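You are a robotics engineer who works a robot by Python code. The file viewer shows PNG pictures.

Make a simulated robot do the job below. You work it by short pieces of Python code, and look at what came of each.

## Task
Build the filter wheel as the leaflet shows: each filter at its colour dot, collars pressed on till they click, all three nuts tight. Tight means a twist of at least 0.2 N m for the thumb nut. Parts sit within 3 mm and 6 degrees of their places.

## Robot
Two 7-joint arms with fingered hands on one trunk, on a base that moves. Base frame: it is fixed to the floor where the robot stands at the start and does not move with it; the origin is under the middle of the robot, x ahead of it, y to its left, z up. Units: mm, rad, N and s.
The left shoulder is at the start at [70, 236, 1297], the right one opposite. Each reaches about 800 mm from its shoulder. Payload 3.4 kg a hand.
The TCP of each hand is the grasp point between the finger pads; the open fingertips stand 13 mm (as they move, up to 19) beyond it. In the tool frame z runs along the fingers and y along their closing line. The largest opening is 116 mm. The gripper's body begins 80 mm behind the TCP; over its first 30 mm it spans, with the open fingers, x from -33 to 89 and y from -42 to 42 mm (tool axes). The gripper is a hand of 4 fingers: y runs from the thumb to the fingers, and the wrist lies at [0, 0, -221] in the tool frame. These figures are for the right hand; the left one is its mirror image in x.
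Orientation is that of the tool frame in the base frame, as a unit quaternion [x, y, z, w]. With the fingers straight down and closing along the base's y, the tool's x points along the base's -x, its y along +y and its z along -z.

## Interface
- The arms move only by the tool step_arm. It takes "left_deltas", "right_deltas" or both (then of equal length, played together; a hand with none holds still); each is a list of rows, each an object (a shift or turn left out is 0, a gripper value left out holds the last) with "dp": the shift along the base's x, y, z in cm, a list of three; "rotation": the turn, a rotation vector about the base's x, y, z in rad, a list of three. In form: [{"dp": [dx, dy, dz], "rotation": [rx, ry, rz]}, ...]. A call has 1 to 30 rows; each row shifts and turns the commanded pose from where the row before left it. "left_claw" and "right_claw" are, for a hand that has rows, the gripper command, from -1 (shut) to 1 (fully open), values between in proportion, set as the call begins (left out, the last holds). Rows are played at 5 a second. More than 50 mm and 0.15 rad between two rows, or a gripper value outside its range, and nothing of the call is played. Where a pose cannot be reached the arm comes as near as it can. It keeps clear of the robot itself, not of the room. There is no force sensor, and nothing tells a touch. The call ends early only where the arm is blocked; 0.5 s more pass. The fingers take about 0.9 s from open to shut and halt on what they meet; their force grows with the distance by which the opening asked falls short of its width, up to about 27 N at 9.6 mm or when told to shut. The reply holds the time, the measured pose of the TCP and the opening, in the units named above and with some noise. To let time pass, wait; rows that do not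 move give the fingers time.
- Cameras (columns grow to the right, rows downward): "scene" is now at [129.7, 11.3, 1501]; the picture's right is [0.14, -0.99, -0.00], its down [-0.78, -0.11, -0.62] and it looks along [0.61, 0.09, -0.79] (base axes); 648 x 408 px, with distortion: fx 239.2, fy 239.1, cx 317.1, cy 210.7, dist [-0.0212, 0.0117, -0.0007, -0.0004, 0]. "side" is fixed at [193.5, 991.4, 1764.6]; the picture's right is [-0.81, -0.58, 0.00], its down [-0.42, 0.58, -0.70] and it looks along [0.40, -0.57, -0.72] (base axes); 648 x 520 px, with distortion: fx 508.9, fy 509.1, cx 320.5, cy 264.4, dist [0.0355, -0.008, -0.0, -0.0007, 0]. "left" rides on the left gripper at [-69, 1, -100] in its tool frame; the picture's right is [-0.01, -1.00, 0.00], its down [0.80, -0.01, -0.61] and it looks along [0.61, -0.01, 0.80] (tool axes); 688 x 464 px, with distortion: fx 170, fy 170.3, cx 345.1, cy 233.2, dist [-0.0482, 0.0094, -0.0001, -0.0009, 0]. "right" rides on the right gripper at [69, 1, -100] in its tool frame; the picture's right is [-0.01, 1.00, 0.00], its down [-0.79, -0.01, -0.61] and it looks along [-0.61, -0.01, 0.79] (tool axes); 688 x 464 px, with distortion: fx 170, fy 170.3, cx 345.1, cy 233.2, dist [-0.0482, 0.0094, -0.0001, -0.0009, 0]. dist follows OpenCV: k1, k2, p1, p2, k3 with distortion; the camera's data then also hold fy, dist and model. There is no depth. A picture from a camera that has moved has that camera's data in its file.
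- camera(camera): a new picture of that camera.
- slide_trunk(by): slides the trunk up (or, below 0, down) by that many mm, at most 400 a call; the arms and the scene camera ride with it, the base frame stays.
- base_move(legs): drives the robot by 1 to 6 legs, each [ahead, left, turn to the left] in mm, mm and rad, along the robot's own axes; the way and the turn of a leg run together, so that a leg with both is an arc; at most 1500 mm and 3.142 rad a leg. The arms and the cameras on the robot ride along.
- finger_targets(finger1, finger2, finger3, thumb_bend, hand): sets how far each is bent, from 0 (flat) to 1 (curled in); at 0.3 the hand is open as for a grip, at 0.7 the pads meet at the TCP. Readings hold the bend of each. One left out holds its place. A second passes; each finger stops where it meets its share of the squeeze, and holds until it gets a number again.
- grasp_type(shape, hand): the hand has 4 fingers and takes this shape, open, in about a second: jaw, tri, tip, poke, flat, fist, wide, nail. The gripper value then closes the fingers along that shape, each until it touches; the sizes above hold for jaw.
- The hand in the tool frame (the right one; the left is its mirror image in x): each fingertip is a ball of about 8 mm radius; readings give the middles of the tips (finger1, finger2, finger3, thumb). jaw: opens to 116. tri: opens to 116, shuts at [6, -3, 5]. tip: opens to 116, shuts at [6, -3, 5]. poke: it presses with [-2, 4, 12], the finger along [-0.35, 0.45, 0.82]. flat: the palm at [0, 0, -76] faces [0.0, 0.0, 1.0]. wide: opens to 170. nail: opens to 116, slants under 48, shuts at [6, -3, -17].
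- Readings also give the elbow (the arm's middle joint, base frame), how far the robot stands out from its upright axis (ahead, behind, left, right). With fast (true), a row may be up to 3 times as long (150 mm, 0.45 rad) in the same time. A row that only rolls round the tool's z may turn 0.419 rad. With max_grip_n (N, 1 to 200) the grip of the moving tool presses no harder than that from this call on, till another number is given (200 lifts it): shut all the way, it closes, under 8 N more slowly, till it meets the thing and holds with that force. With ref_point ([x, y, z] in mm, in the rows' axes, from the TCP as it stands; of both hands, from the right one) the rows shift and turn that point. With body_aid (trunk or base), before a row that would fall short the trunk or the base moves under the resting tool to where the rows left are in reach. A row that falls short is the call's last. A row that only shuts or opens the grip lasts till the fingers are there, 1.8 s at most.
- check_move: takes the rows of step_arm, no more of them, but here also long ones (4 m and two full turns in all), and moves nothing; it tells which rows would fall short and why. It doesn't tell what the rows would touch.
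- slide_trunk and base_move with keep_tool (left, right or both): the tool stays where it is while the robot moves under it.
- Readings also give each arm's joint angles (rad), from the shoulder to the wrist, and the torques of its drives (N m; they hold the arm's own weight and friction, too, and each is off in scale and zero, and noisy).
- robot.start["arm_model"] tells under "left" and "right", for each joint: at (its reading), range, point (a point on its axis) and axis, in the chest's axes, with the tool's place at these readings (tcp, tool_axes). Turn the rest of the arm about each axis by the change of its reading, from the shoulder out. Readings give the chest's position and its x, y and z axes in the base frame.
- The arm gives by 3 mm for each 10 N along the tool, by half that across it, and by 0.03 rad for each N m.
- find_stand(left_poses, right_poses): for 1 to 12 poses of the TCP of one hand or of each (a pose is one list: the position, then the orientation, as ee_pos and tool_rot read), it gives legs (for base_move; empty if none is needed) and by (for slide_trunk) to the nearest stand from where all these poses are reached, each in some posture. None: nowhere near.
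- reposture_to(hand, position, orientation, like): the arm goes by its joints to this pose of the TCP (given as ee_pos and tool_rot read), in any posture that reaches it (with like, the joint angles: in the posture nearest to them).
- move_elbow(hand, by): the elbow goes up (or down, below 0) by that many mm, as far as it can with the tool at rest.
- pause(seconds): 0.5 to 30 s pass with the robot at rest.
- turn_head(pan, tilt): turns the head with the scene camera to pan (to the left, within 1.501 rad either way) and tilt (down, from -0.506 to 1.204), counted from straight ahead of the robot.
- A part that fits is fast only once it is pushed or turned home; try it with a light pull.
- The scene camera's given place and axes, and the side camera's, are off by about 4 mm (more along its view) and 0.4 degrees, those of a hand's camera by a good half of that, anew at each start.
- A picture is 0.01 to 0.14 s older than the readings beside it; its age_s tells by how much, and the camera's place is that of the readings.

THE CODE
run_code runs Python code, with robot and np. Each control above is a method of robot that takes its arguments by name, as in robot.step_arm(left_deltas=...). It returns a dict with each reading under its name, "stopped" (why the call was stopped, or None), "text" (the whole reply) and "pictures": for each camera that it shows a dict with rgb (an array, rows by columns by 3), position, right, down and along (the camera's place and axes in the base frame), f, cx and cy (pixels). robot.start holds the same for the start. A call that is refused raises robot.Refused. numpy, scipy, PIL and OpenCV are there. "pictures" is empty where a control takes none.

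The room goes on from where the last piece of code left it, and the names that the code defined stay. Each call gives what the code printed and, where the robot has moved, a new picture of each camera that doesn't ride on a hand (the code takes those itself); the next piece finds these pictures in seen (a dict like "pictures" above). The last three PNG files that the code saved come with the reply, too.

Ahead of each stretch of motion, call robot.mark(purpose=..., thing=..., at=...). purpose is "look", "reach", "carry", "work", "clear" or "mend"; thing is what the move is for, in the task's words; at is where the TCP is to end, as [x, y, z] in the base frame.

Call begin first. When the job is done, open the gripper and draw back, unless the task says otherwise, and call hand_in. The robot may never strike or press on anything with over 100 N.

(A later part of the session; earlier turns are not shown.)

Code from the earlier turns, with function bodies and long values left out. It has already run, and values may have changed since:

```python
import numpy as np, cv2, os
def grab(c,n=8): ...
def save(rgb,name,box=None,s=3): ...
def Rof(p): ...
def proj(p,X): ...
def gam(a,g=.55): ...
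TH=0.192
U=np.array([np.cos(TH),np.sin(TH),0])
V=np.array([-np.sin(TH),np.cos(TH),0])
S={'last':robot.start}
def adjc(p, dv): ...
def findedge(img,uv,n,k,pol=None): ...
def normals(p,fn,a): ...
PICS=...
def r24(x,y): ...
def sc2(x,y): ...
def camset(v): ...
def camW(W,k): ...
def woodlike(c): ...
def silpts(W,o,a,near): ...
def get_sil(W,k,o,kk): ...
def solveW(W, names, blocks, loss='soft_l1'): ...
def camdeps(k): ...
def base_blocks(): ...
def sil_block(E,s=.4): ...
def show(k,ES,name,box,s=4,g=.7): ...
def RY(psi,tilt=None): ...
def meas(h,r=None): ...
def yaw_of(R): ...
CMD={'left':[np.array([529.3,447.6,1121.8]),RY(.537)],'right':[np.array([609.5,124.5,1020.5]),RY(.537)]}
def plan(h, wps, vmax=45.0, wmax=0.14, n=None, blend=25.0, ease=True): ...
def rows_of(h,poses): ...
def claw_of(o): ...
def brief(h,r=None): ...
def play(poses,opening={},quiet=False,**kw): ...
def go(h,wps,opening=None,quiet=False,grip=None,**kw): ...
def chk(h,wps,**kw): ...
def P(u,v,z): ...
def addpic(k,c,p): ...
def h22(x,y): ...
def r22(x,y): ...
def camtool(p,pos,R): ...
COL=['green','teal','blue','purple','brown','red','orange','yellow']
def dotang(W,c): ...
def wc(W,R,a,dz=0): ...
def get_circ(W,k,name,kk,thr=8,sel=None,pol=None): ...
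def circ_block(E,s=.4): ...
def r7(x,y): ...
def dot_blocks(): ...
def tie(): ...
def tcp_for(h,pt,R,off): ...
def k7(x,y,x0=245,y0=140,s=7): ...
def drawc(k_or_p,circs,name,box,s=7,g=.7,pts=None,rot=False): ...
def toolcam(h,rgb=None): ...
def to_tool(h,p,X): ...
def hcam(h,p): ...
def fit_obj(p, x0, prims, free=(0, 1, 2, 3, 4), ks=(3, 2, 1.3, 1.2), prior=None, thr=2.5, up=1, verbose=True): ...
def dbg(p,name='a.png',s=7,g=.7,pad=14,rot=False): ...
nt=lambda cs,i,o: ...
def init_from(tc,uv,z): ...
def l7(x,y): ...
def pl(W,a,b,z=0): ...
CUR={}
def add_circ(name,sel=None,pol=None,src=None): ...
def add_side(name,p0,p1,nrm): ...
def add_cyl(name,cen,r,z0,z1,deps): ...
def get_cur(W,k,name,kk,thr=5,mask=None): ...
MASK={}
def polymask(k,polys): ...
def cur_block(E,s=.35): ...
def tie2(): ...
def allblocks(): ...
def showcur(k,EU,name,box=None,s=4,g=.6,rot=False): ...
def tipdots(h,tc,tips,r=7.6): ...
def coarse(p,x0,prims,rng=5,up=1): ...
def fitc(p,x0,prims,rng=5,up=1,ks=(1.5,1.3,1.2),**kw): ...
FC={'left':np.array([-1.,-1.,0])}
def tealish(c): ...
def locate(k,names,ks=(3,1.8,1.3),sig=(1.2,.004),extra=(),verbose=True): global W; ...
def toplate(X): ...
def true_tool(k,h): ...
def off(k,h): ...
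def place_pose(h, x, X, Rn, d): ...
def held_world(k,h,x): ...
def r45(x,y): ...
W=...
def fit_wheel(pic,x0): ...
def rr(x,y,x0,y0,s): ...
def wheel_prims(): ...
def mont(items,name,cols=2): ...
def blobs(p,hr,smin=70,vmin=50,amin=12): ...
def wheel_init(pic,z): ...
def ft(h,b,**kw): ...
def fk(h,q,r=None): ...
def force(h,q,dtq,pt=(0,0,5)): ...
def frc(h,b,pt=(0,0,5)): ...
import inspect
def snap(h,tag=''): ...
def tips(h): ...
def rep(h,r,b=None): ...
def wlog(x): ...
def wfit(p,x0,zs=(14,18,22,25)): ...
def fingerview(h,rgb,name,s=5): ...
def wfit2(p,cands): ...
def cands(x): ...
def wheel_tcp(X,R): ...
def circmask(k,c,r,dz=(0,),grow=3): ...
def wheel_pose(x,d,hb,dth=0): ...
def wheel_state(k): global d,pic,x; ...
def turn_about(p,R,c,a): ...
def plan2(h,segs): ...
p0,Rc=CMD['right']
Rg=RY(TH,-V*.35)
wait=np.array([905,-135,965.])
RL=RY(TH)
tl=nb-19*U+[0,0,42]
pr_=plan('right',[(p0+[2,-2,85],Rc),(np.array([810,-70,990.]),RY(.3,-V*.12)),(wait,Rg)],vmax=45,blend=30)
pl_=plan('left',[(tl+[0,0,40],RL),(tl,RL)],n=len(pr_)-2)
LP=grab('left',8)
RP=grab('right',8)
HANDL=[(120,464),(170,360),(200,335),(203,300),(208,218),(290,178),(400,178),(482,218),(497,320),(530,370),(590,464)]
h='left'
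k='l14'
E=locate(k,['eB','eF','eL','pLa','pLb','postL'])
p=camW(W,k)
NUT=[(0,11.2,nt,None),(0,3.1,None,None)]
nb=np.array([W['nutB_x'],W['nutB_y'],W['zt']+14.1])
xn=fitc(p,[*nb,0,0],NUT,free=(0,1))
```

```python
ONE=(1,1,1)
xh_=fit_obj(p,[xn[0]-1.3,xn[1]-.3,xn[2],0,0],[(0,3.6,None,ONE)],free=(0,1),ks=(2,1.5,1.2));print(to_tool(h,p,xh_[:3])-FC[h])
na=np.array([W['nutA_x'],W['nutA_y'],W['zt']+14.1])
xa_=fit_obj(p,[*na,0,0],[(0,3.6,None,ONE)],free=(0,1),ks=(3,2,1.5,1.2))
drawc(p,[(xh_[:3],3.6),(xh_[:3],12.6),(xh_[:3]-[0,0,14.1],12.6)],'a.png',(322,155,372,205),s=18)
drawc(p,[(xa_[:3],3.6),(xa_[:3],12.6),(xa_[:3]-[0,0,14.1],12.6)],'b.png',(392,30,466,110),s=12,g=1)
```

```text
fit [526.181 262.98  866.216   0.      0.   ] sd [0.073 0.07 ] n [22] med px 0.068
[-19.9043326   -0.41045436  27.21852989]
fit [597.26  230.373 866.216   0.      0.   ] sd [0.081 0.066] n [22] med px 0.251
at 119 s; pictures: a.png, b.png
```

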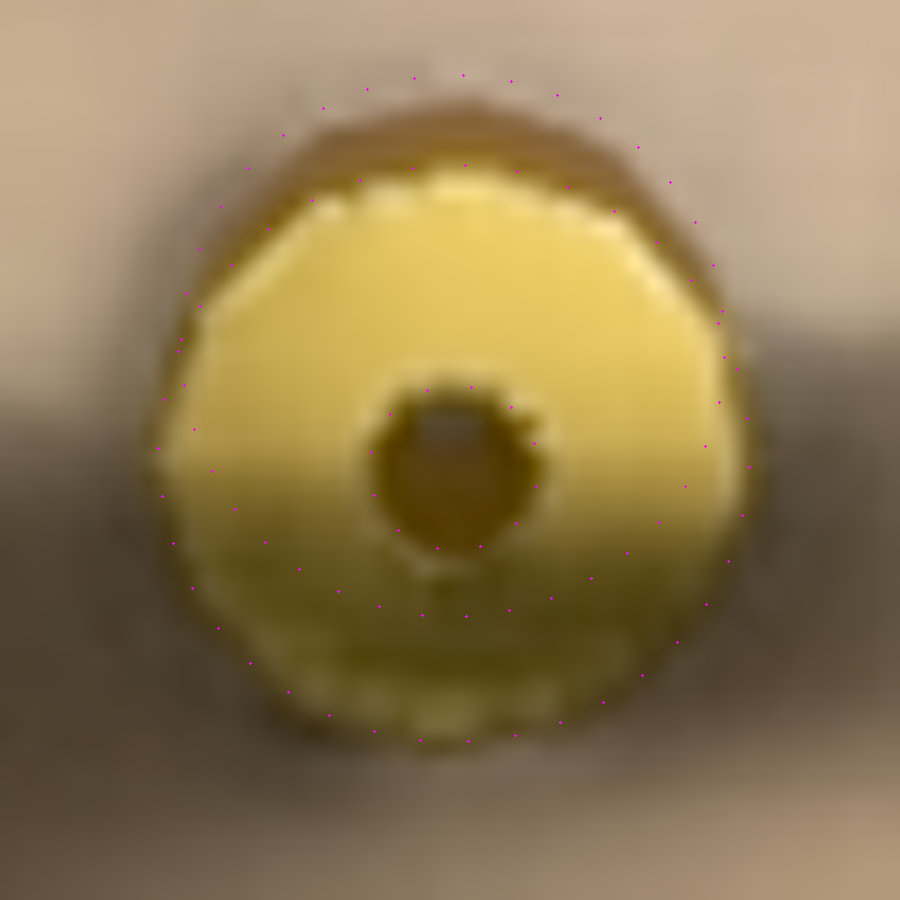

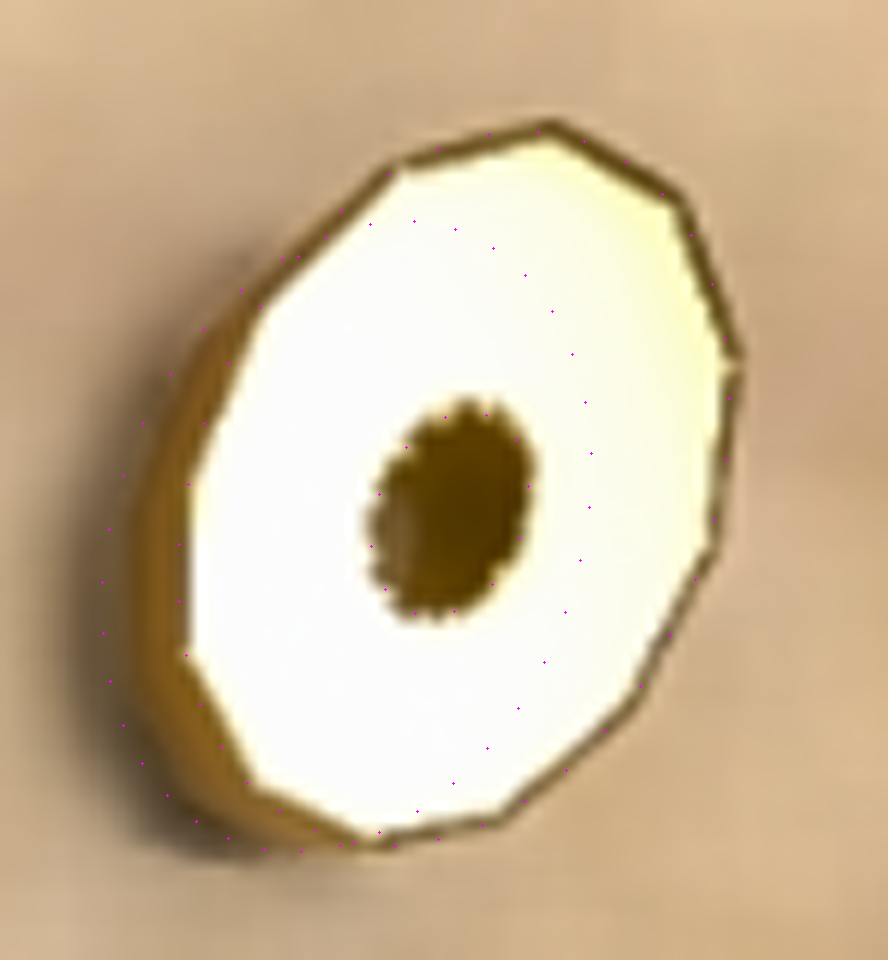

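```python
def grasp_pose(h,xt,Rn,want):
    # xt: part point in finger coords now; want: where it is to be in finger coords
    p0,Rc=CMD[h];X=p0+Rc.apply(xt);return X-Rn.apply(want)
xt=to_tool(h,p,xh_[:3])-FC[h];Rn=RY(TH+.26)
tg=grasp_pose(h,xt,Rn,[-19,0,0.]);p0,Rc=CMD[h]
r=go(h,[(np.r_[tg[:2],tg[2]+14],RY(TH+.22)),(tg,Rn)],vmax=14,blend=4)
LP=grab(h,6);tc=toolcam(h,LP['rgb'])
xt=fit_obj(tc,[-20,-1,0,0,0],[(0,3.6,None,ONE)],free=(0,1),ks=(3,2,1.5,1.2),up=-1);print(xt[:3]-FC[h])
tp=[np.array(t)+FC[h] for t in r[h+'_fingertips']]
drawc(tc,[(xt[:3],3.6),(xt[:3],12.6)],'a.png',(280,150,410,260),s=10,pts=tipdots(h,tc,tp,8))
```

```text
left t 120.6 pos [508.4 253.9 866.9] err [-1.2 -0.9  0. ] rerr [-0.003  0.003 -0.004] yaw 0.448 open 36.3 
  q [1.318, 0.49, -1.669, 1.944, -1.857, 1.452, -0.178] tq [11.29, -0.79, 5.05, 1.03, -0.09, -0.1, 0.04] 
  elbow [307.2, 484.0, 1133.2] tips [[-18.9, 26.1, 5.1], [19.0, 26.4, 3.8], [19.0, -26.5, 5.2], [-18.6, -26.8, 5.4]] [0.57, 0.58, 0.58, 0.57]
fit [-20.676  -0.256   0.      0.      0.   ] sd [0.057 0.086] n [23] med px 0.099
[-19.67630835   0.74382607   0.        ]
at 121 s; pictures: scene, side, a.png
```

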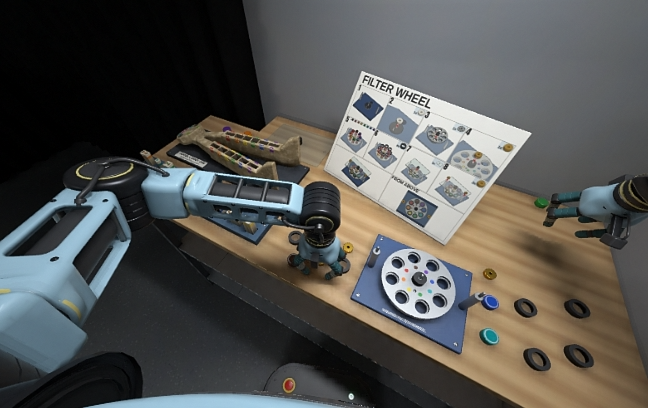

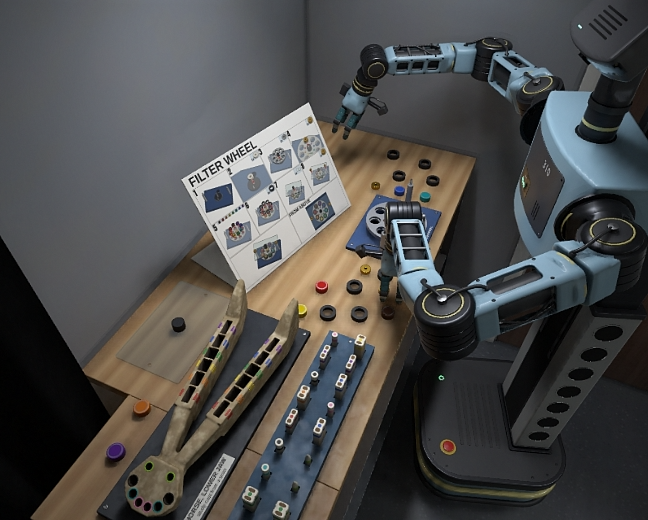

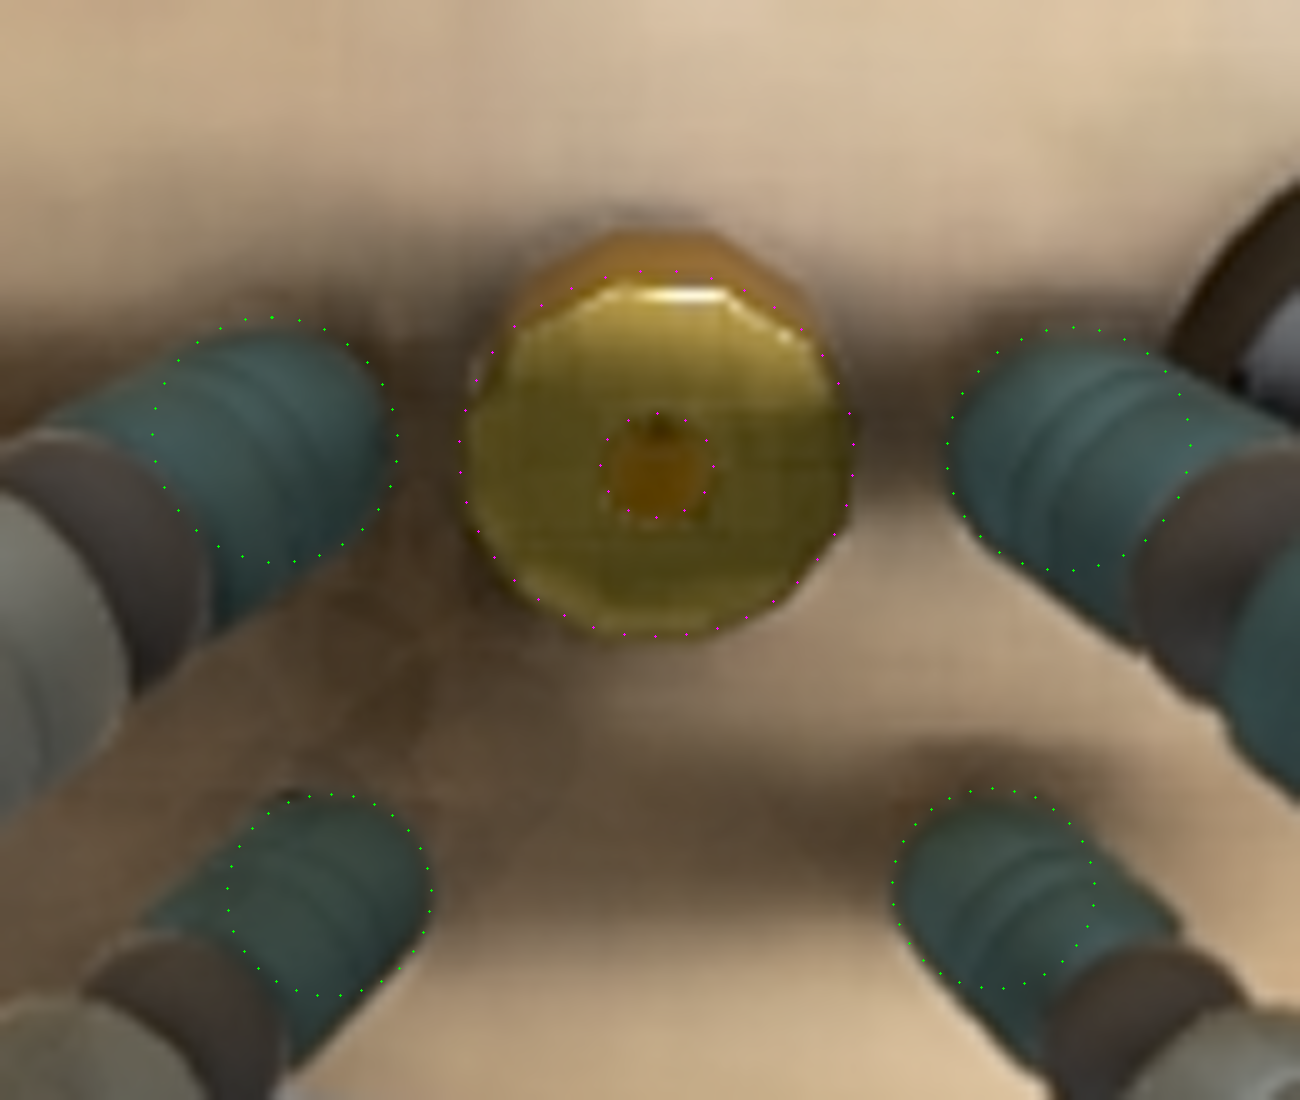

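```python
p0,Rc=CMD[h];p1=p0+Rc.apply([-.9,.6,0])
r1=play({h:[(p1,Rc)]*4},{h:0},True,max_grip_n=5);rep(h,r1)
robot.mark(purpose='carry',thing='thumb nut for the spindle',at=[float(v) for v in pl(W,0,0,57)])
r2=play({h:[(p1,Rc),(p1+[0,0,4],Rc),(p1+[0,0,12],Rc),(p1+[0,0,20],Rc)]},{},True);rep(h,r2)
LP=grab(h,6);tc=toolcam(h,LP['rgb'])
xt=fit_obj(tc,[-20,-1,0,0,0],[(0,3.6,None,ONE)],free=(0,1),ks=(3,2,1.5,1.2),up=-1);print(xt[:3]-FC[h])
tp=[np.array(t)+FC[h] for t in r2[h+'_fingertips']]
drawc(tc,[(xt[:3],3.6),(xt[:3],12.6)],'a.png',(280,150,410,260),s=10,pts=tipdots(h,tc,tp,8))
```

```text
t 122.0 open 18.4 tips [[-18.7, 20.8, 3.8], [19.4, 11.8, 3.7], [19.3, -10.7, 4.9], [-19.4, -19.4, 4.1]] [0.61, 0.67, 0.69, 0.62] 
t 123.3 open 12.0 tips [[-18.9, 19.8, 4.0], [19.0, 6.7, 4.5], [18.4, -5.4, 5.7], [-19.5, -17.7, 4.0]] [0.62, 0.71, 0.71, 0.63] 
fit [-18.697  -0.136   0.      0.      0.   ] sd [0.079 0.087] n [26] med px 0.288
[-17.69661591   0.86424927   0.        ]
at 123 s; pictures: scene, side, a.png
```

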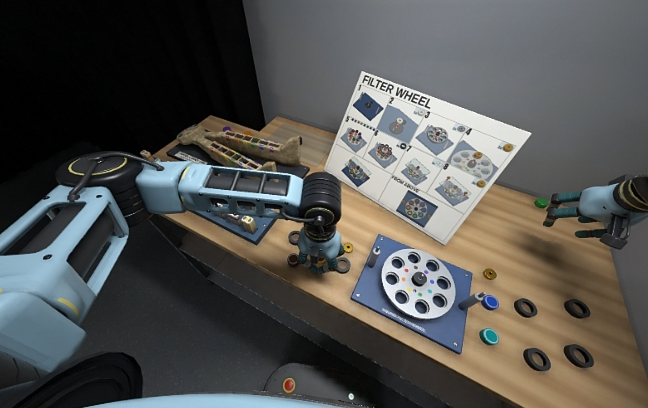

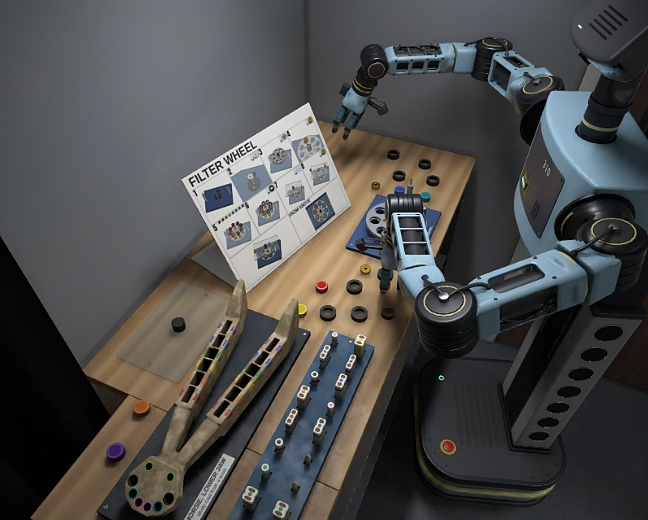

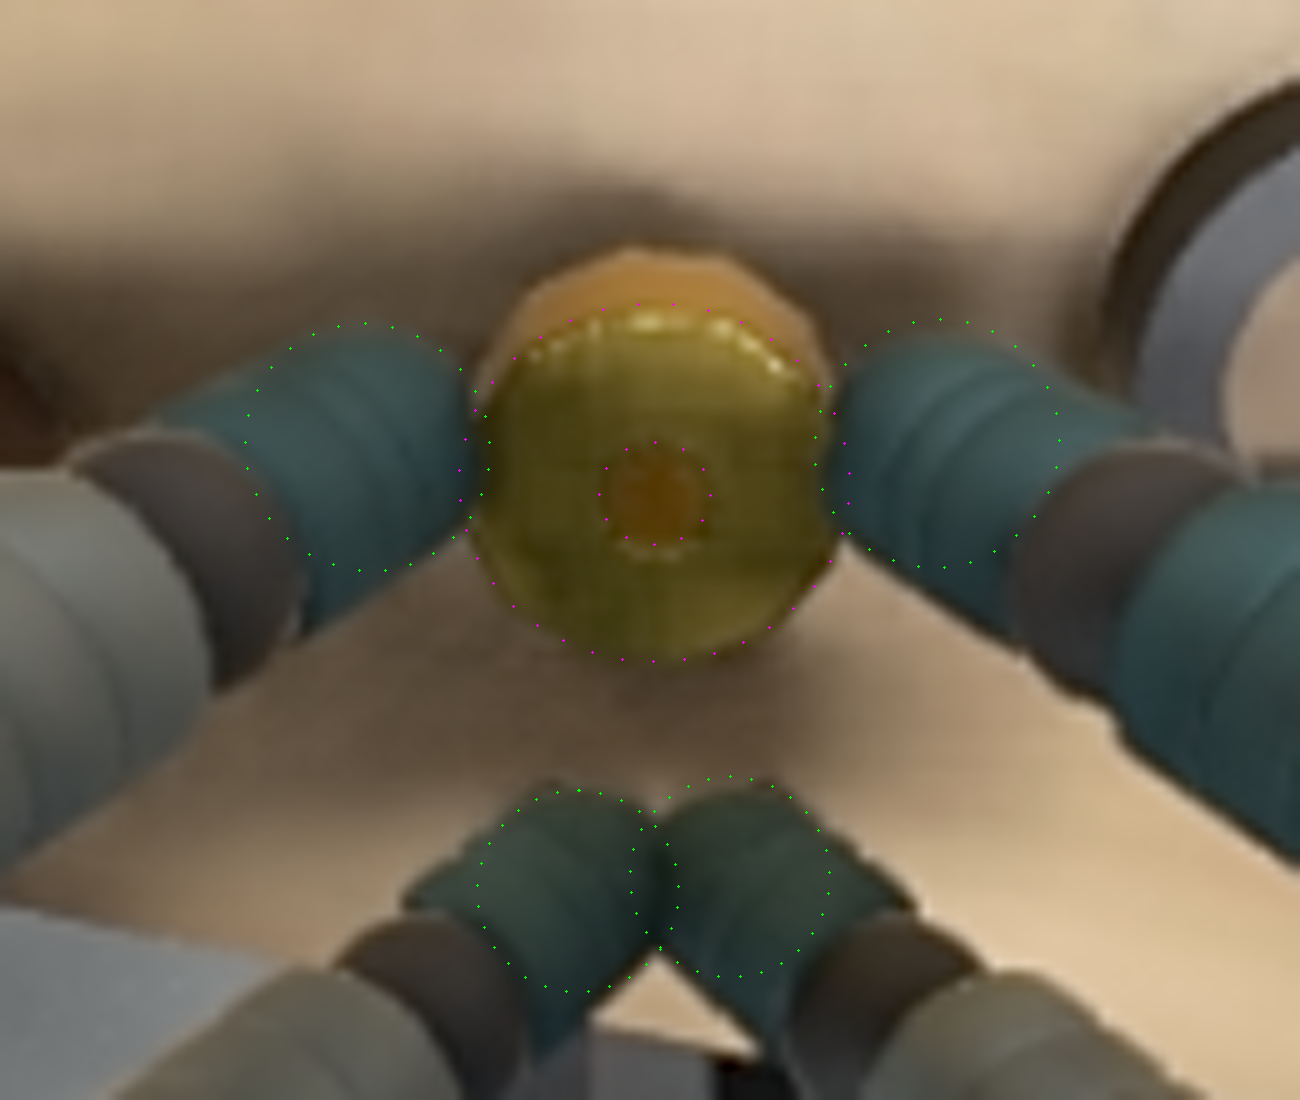

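```python
print([l for l in S['last']['text'].split('\n') if 'allow' in l])
xnut=np.array([-18.2,.85,-.9]);  # top centre, finger coords
def hold_at(h,xf,X,R,d=(0,0,0)): return np.array(X,float)-R.apply(xf)-np.array(d)
p0,Rc=CMD[h]
for psi in (2.6,2.9,3.1):
    Rn=RY(psi)
    wps=[(np.r_[p0[:2]+[6,-12],975],RY(1.1)),(hold_at(h,xnut,pl(W,0,0,118),RY(psi-.35)),RY(psi-.35)),(hold_at(h,xnut,pl(W,0,0,75),Rn),Rn)]
    print(psi,len(plan(h,wps)));r=chk(h,wps)
```

```text
["left joints allow a turn about the tool's z of: [2.793, -3.316]"]
2.6 17
every row is in reach
left fingertips at the last pose, as now bent (base frame): [[602.0, 41.0, 932.0], [642.0, 33.0, 931.0], [647.0, 42.0, 931.0], [621.0, 72.0, 932.0]]
2.9 20
every row is in reach
left fingertips at the last pose, as now bent (base frame): [[607.0, 39.0, 931.0], [647.0, 43.0, 930.0], [650.0, 54.0, 930.0], [616.0, 74.0, 931.0]]
3.1 21
every row is in reach
left fingertips at the last pose, as now bent (base frame): [[611.0, 38.0, 932.0], [649.0, 50.0, 931.0], [650.0, 61.0, 931.0], [612.0, 75.0, 932.0]]
at 123 s; pictures: scene, side
```

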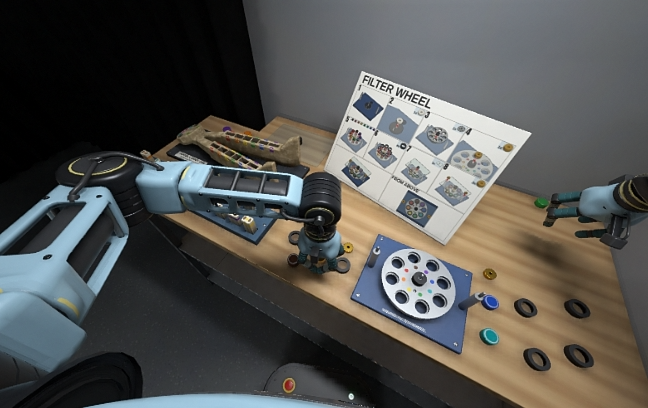

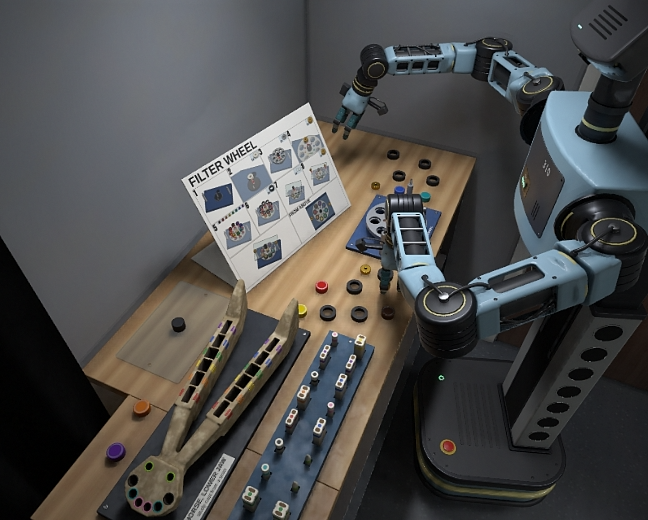

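```python
psi=3.2;Rn=RY(psi)
wps=[(np.r_[p0[:2]+[6,-12],975],RY(1.1)),(hold_at(h,xnut,pl(W,0,0,118),RY(psi-.35)),RY(psi-.35)),(hold_at(h,xnut,pl(W,0,0,75),Rn),Rn)]
r=go(h,wps)
print([l for l in S['last']['text'].split('\n') if 'allow' in l])
LP=grab(h,8);save(gam(LP['rgb'],.7),'a.png',None,2)
for n in ['seat_green','dot_green','rim','hub','thr_green','led_green']: print(n,{k:v for k,v in CUR[n].items() if k in('deps','pol','teal')})
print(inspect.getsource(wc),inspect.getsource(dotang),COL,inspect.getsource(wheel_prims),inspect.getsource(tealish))
```

```text
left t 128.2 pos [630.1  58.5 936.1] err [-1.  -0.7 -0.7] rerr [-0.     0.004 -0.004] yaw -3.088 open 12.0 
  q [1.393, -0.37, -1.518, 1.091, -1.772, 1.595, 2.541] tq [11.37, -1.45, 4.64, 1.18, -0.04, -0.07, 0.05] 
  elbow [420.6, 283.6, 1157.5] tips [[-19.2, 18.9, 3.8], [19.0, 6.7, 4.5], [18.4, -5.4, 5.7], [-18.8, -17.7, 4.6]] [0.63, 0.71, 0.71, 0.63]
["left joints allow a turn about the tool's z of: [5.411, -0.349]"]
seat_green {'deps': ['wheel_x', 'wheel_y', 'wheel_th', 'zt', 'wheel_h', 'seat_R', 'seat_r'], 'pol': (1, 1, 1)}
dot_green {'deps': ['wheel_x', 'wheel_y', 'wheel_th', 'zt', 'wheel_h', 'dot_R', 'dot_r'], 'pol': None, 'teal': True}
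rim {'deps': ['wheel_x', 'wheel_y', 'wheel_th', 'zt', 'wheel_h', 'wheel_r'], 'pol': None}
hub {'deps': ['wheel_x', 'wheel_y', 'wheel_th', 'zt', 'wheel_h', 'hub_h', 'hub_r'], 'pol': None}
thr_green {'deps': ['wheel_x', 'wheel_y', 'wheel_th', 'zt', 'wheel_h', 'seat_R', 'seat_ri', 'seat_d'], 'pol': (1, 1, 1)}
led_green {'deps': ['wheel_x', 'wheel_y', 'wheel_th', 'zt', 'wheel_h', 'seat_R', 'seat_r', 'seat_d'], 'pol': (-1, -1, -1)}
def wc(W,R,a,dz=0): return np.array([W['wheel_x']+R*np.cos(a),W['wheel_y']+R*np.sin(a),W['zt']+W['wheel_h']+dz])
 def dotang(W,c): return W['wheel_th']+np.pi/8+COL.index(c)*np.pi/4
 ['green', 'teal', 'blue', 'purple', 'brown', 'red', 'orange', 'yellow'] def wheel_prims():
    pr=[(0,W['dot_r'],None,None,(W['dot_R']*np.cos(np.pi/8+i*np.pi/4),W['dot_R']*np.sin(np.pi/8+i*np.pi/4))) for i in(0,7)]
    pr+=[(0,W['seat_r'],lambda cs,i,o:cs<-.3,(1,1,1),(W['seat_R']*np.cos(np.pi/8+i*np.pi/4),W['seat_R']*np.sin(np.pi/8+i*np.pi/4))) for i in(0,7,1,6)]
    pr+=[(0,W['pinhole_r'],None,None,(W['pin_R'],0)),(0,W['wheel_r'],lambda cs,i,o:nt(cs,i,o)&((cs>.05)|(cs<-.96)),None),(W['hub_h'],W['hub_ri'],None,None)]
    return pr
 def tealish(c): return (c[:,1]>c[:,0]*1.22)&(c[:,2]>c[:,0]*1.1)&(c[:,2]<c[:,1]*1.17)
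at 128 s; pictures: scene, side, a.png
```

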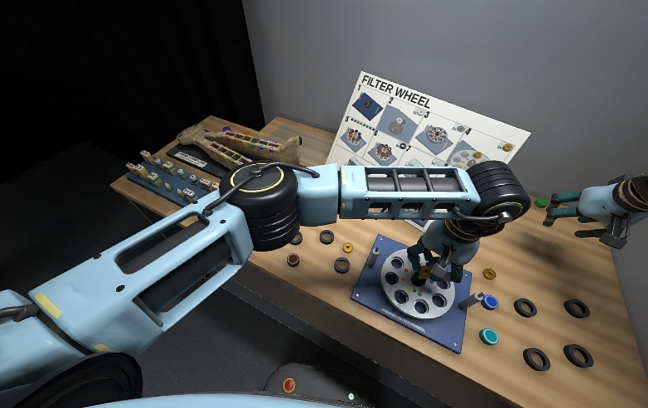

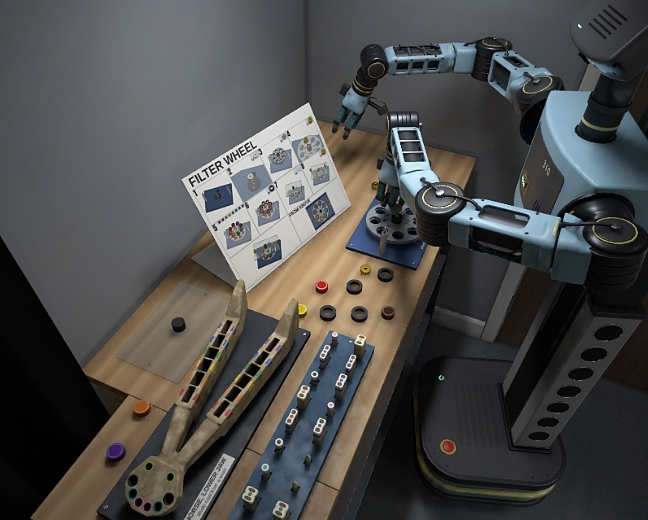

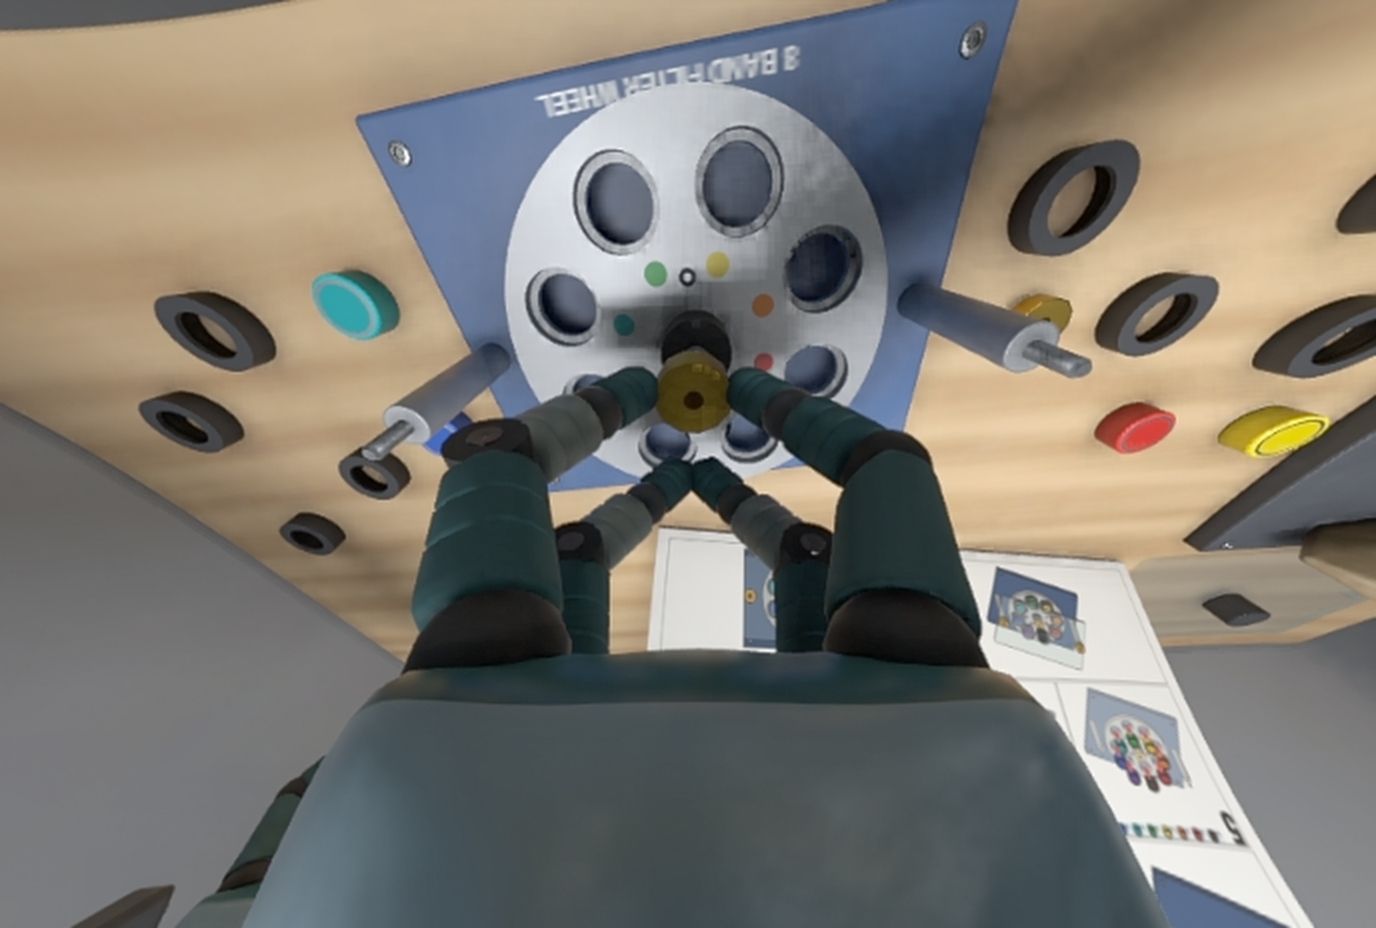

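```python
W['wheel_x'],W['wheel_y'],W['wheel_th']=W['pl_x'],W['pl_y'],W['pl_th']+np.pi;W['wheel_h']=W['pl_z']+26.5-W['zt']
k='l15';addpic(k,'left',LP);polymask(k,[HANDL,[(322,170),(372,170),(372,220),(322,220)]])
WHN=['rim','pinhole']+[f'seat_{c}' for c in COL]+[f'dot_{c}' for c in COL]
PLN2=['eB','eF','eL','eR','pLa','pLb','pRa','pRb','postR','postL']
E=locate(k,PLN2+WHN,extra=['wheel_x','wheel_y','wheel_th','wheel_h']);showcur(k,E,'b.png',s=3.5)
print(toplate(wc(W,0,0)),W['wheel_th']-W['pl_th']-np.pi)
d=off(k,h)
tc=toolcam(h,LP['rgb'])
xt=fit_obj(tc,[-17,0,0,0,0],[(0,3.6,None,ONE)],free=(0,1),ks=(3,2,1.5,1.2),up=-1);print(xt[:3]-FC[h])
drawc(tc,[(xt[:3],3.6),(xt[:3],12.6)],'a.png',(315,160,380,225),s=18,g=.5)
```

```text
l15 n [-0.6935  0.1444 -0.1553 -0.0019 -0.0055 -0.0052] sd [0.4003 0.175  0.1039 0.0014 0.0016 0.0008] pts 200 rms 0.284
{'eL': (48, 0.03), 'eR': (33, -0.04), 'pLb': (8, 0.29), 'pRa': (4, -0.18), 'postR': (10, -0.01), 'postL': (18, 0.0), 'rim': (16, -0.14), 'pinhole': (7, 0.46), 'seat_green': (6, 0.59), 'seat_teal': (5, -0.13), 'seat_orange': (12, 0.11), 'seat_yellow': (9, -0.25), 'dot_green': (7, -0.26), 'dot_teal': (6, 0.03), 'dot_orange': (3, -1.12), 'dot_yellow': (8, -0.03)}
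[ 0.34314991 -1.80942588 26.12992426] 0.0032115283589968513
 tool in plate [15.35 -2.76 73.71] true-cmd [-2.53 -1.62 -0.39] rot [-0.0085  0.0017 -0.003 ]
fit [-17.778  -1.363   0.      0.      0.   ] sd [0.114 0.093] n [25] med px 0.478
[-16.77771589  -0.3625987    0.        ]
at 128 s; pictures: b.png, a.png
```

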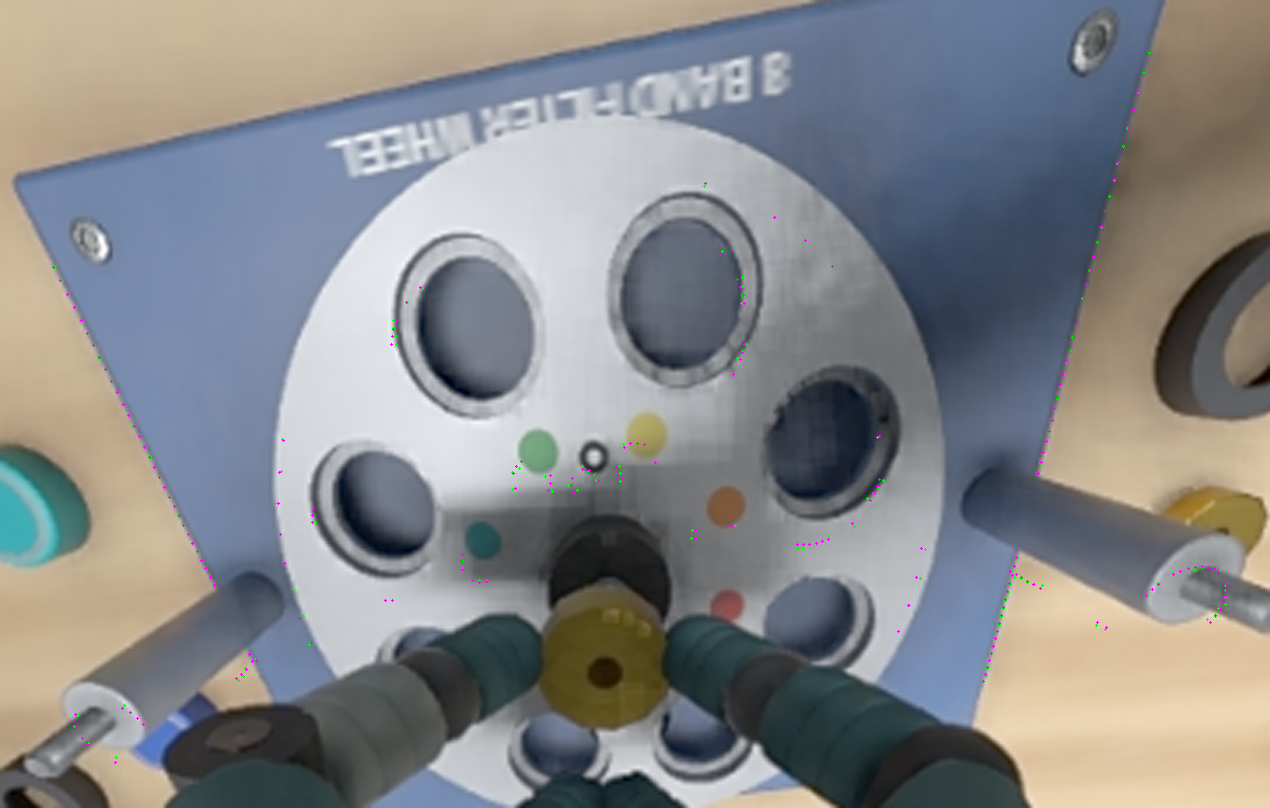

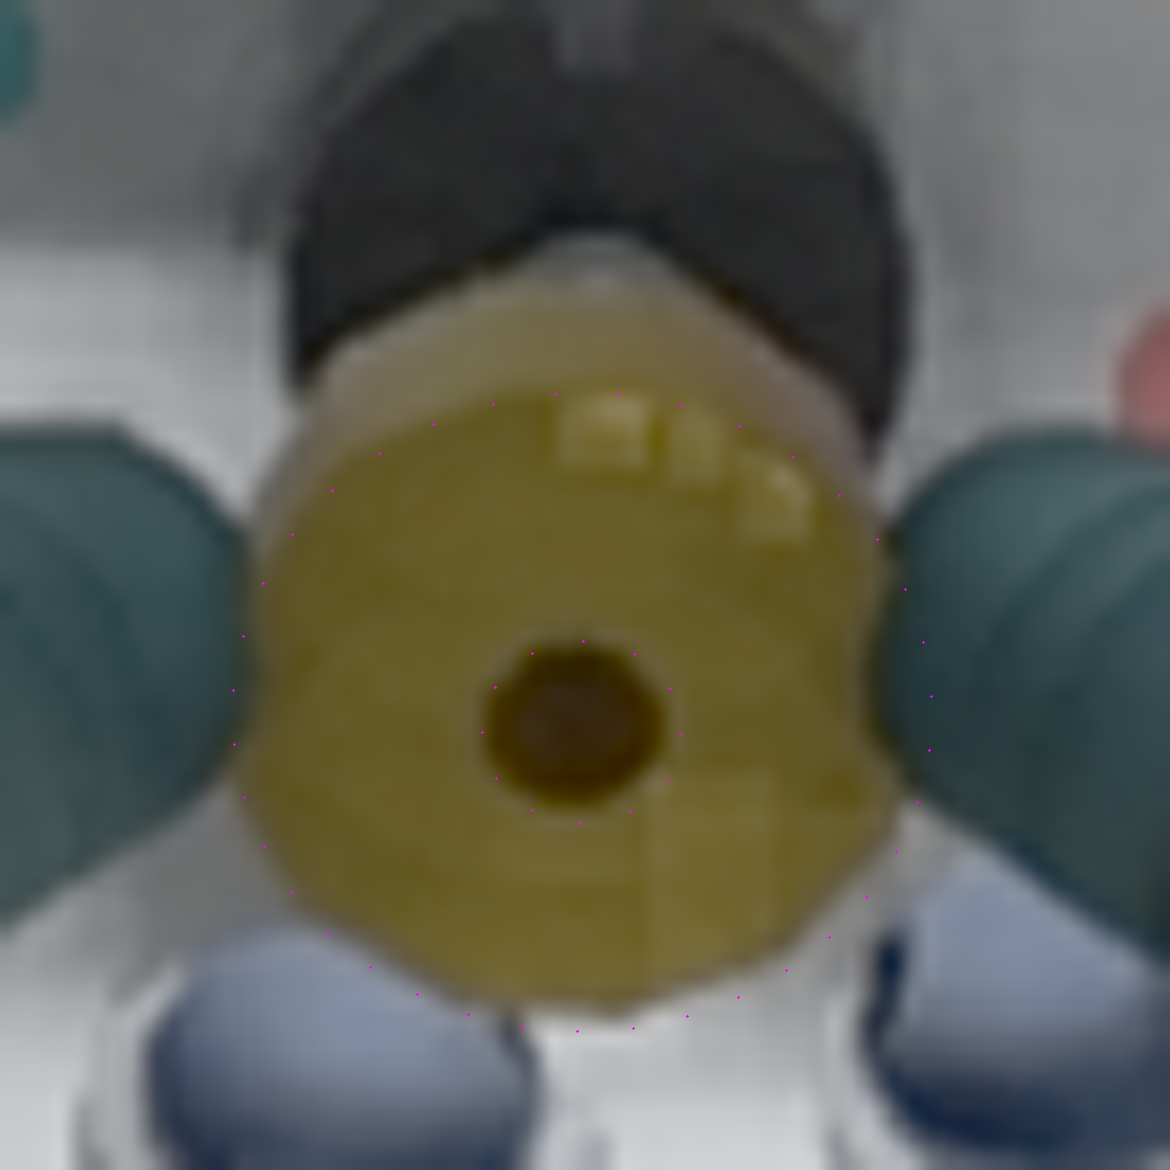

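```python
def coarse_cam(k,names,rng=9.,step=1.):
    p=camW(W,k);cp=p['position'].copy();img=np.asarray(p['rgb'],np.float32);H_,W_=img.shape[:2]
    g=cv2.GaussianBlur(img,(0,0),.8);gx=cv2.Sobel(g,cv2.CV_32F,1,0,ksize=3)/8;gy=cv2.Sobel(g,cv2.CV_32F,0,1,ksize=3)/8
    XS=[];NS=[]
    for n in names:
        c=CUR[n]
        if 'vis' in c and not c['vis'](W,cp): continue
        t=np.linspace(0,1,24,endpoint=False);X=c['fn'](W,t,cp);cc=(X-cp)@Rof(p);ok=(cc[:,2]>15)&(np.hypot(cc[:,0],cc[:,1])<2.2*cc[:,2])
        if ok.sum()<3: continue
        t=t[ok];X=X[ok];uv=proj(p,X);tg=proj(p,c['fn'](W,t+.001,cp))-uv;tg/=np.linalg.norm(tg,axis=1)[:,None]
        ok=(uv[:,0]>12)&(uv[:,0]<W_-12)&(uv[:,1]>12)&(uv[:,1]<H_-12)
        ok&=~MASK[k][np.clip(uv[:,1].round().astype(int),0,H_-1),np.clip(uv[:,0].round().astype(int),0,W_-1)]
        XS.append(X[ok]);NS.append(np.c_[tg[:,1],-tg[:,0]][ok])
    X=np.concatenate(XS);N=np.concatenate(NS);best=(-1,)
    for dx in np.arange(-rng,rng+.1,step):
        for dy in np.arange(-rng,rng+.1,step):
            q=proj(p,X-[dx,dy,0]).astype(np.float32)[None]
            s=np.linalg.norm(cv2.remap(gx,q[...,0],q[...,1],cv2.INTER_LINEAR)[0]*N[:,:1]+cv2.remap(gy,q[...,0],q[...,1],cv2.INTER_LINEAR)[0]*N[:,1:],axis=1)
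            s=np.sqrt(np.minimum(s,30)).mean()
            if s>best[0]: best=(s,dx,dy)
    c,pp=PICS[k];pp=dict(pp);pp['position']=np.array(pp['position'],float)+[best[1],best[2],0];PICS[k]=(c,pp)
    return best
W['wheel_x'],W['wheel_y'],W['wheel_th']=W['pl_x'],W['pl_y'],W['pl_th']+np.pi;W['wheel_h']=W['pl_z']+26.5-W['zt']
addpic(k,'left',LP);print(coarse_cam(k,PLN2+WHN))
E=locate(k,PLN2+WHN,extra=['wheel_x','wheel_y','wheel_th','wheel_h'],sig=(2,.008));showcur(k,E,'b.png',s=3.5)
print(toplate(wc(W,0,0)),W['wheel_th']-W['pl_th']-np.pi)
d=off(k,h)
```

```text
(np.float64(4.6835235771450385), np.float64(6.0), np.float64(-2.0))
l15 n [ 0.191  -0.3341 -0.514   0.0007  0.0006  0.0005] sd [0.1501 0.0698 0.0571 0.0005 0.0006 0.0003] pts 534 rms 0.15
{'eF': (55, -0.02), 'eL': (50, -0.1), 'eR': (35, 0.02), 'pLa': (27, 0.01), 'pLb': (24, -0.08), 'pRa': (19, 0.21), 'pRb': (24, -0.0), 'postR': (25, 0.12), 'postL': (40, -0.04), 'rim': (40, -0.05), 'pinhole': (14, 0.03), 'seat_green': (27, 0.0), 'seat_teal': (24, 0.06), 'seat_red': (3, 0.13), 'seat_orange': (26, 0.07), 'seat_yellow': (27, -0.06), 'dot_green': (18, -0.05), 'dot_teal': (16, -0.05), 'dot_red': (4, 0.11), 'dot_orange': (17, -0.05), 'dot_yellow': (19, -0.07)}
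[-0.49587534  0.00923114 27.72999949] -0.0011612507258673688
 tool in plate [20.21 -4.13 73.54] true-cmd [ 2.51 -2.01 -0.56] rot [-0.0004  0.0048 -0.0038]
at 128 s; pictures: b.png
```

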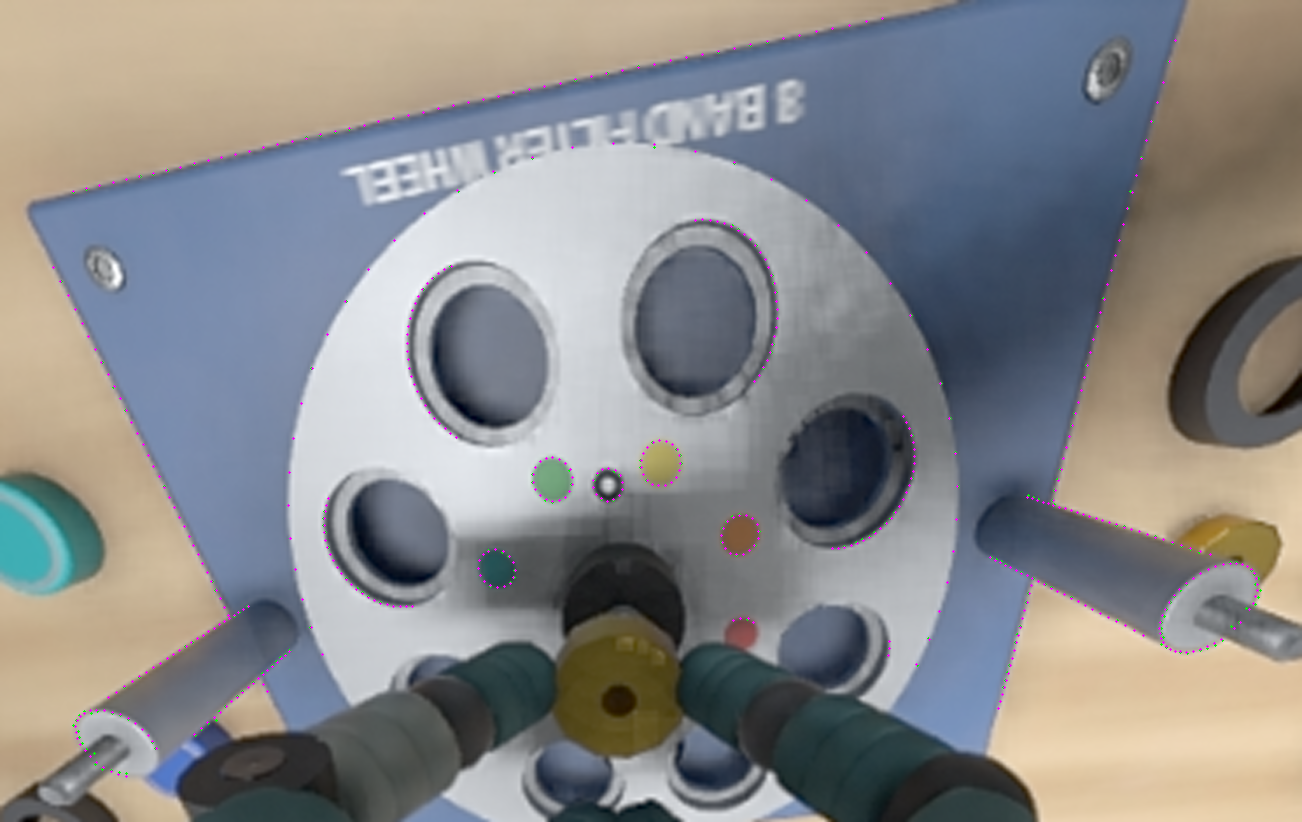

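```python
def nut_prims(H=9.8,r=12.7,rh=3.45):
    return [(0,rh,None,ONE),(0,r,lambda cs,i,o:nt(cs,i,o)&(cs<-.45),None),(-H,r,lambda cs,i,o:nt(cs,i,o)&(cs>.55),None),(0,r,lambda cs,i,o:(cs>.6),(0,0,1))]
p=camW(W,'l14')
for H in (9,10,11):
    xx=fit_obj(p,[*xh_[:3],0,0],nut_prims(H),free=(0,1,2,3,4),ks=(1.5,1.2,1.1),prior=(9,9,.7,.5,.5))
dbg(p,'b.png',s=20)
tc=toolcam(h,LP['rgb'])
for H in (9,10,11):
    xx=fit_obj(tc,[-18.2,-1,-.9,0,-.07],nut_prims(H),free=(0,1,2,3,4),ks=(1.5,1.2,1.1),prior=(9,9,.7,.05,.5),up=-1)
dbg(tc,'a.png',s=18,g=.5)
```

```text
fit [527.74  263.26  870.037  -0.005   0.102] sd [0.141 0.072 0.389 0.016 0.011] n [22, 26, 24, 17] med px 0.177
fit [527.617 263.229 869.662  -0.008   0.114] sd [0.147 0.074 0.399 0.014 0.01 ] n [22, 26, 24, 17] med px 0.18
fit [527.59  263.223 869.572  -0.01    0.126] sd [0.155 0.074 0.408 0.012 0.009] n [22, 26, 24, 16] med px 0.179
fit [-18.792  -1.154  -1.195  -0.056  -0.053] sd [0.11  0.054 0.256 0.011 0.007] n [26, 34, 25, 27] med px 0.207
fit [-18.308  -1.159  -0.191  -0.049  -0.028] sd [0.11  0.054 0.254 0.011 0.007] n [26, 34, 24, 26] med px 0.209
fit [-17.869  -1.162   0.77   -0.043  -0.003] sd [0.114 0.058 0.249 0.012 0.008] n [25, 34, 24, 26] med px 0.189
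at 128 s; pictures: b.png, a.png
```

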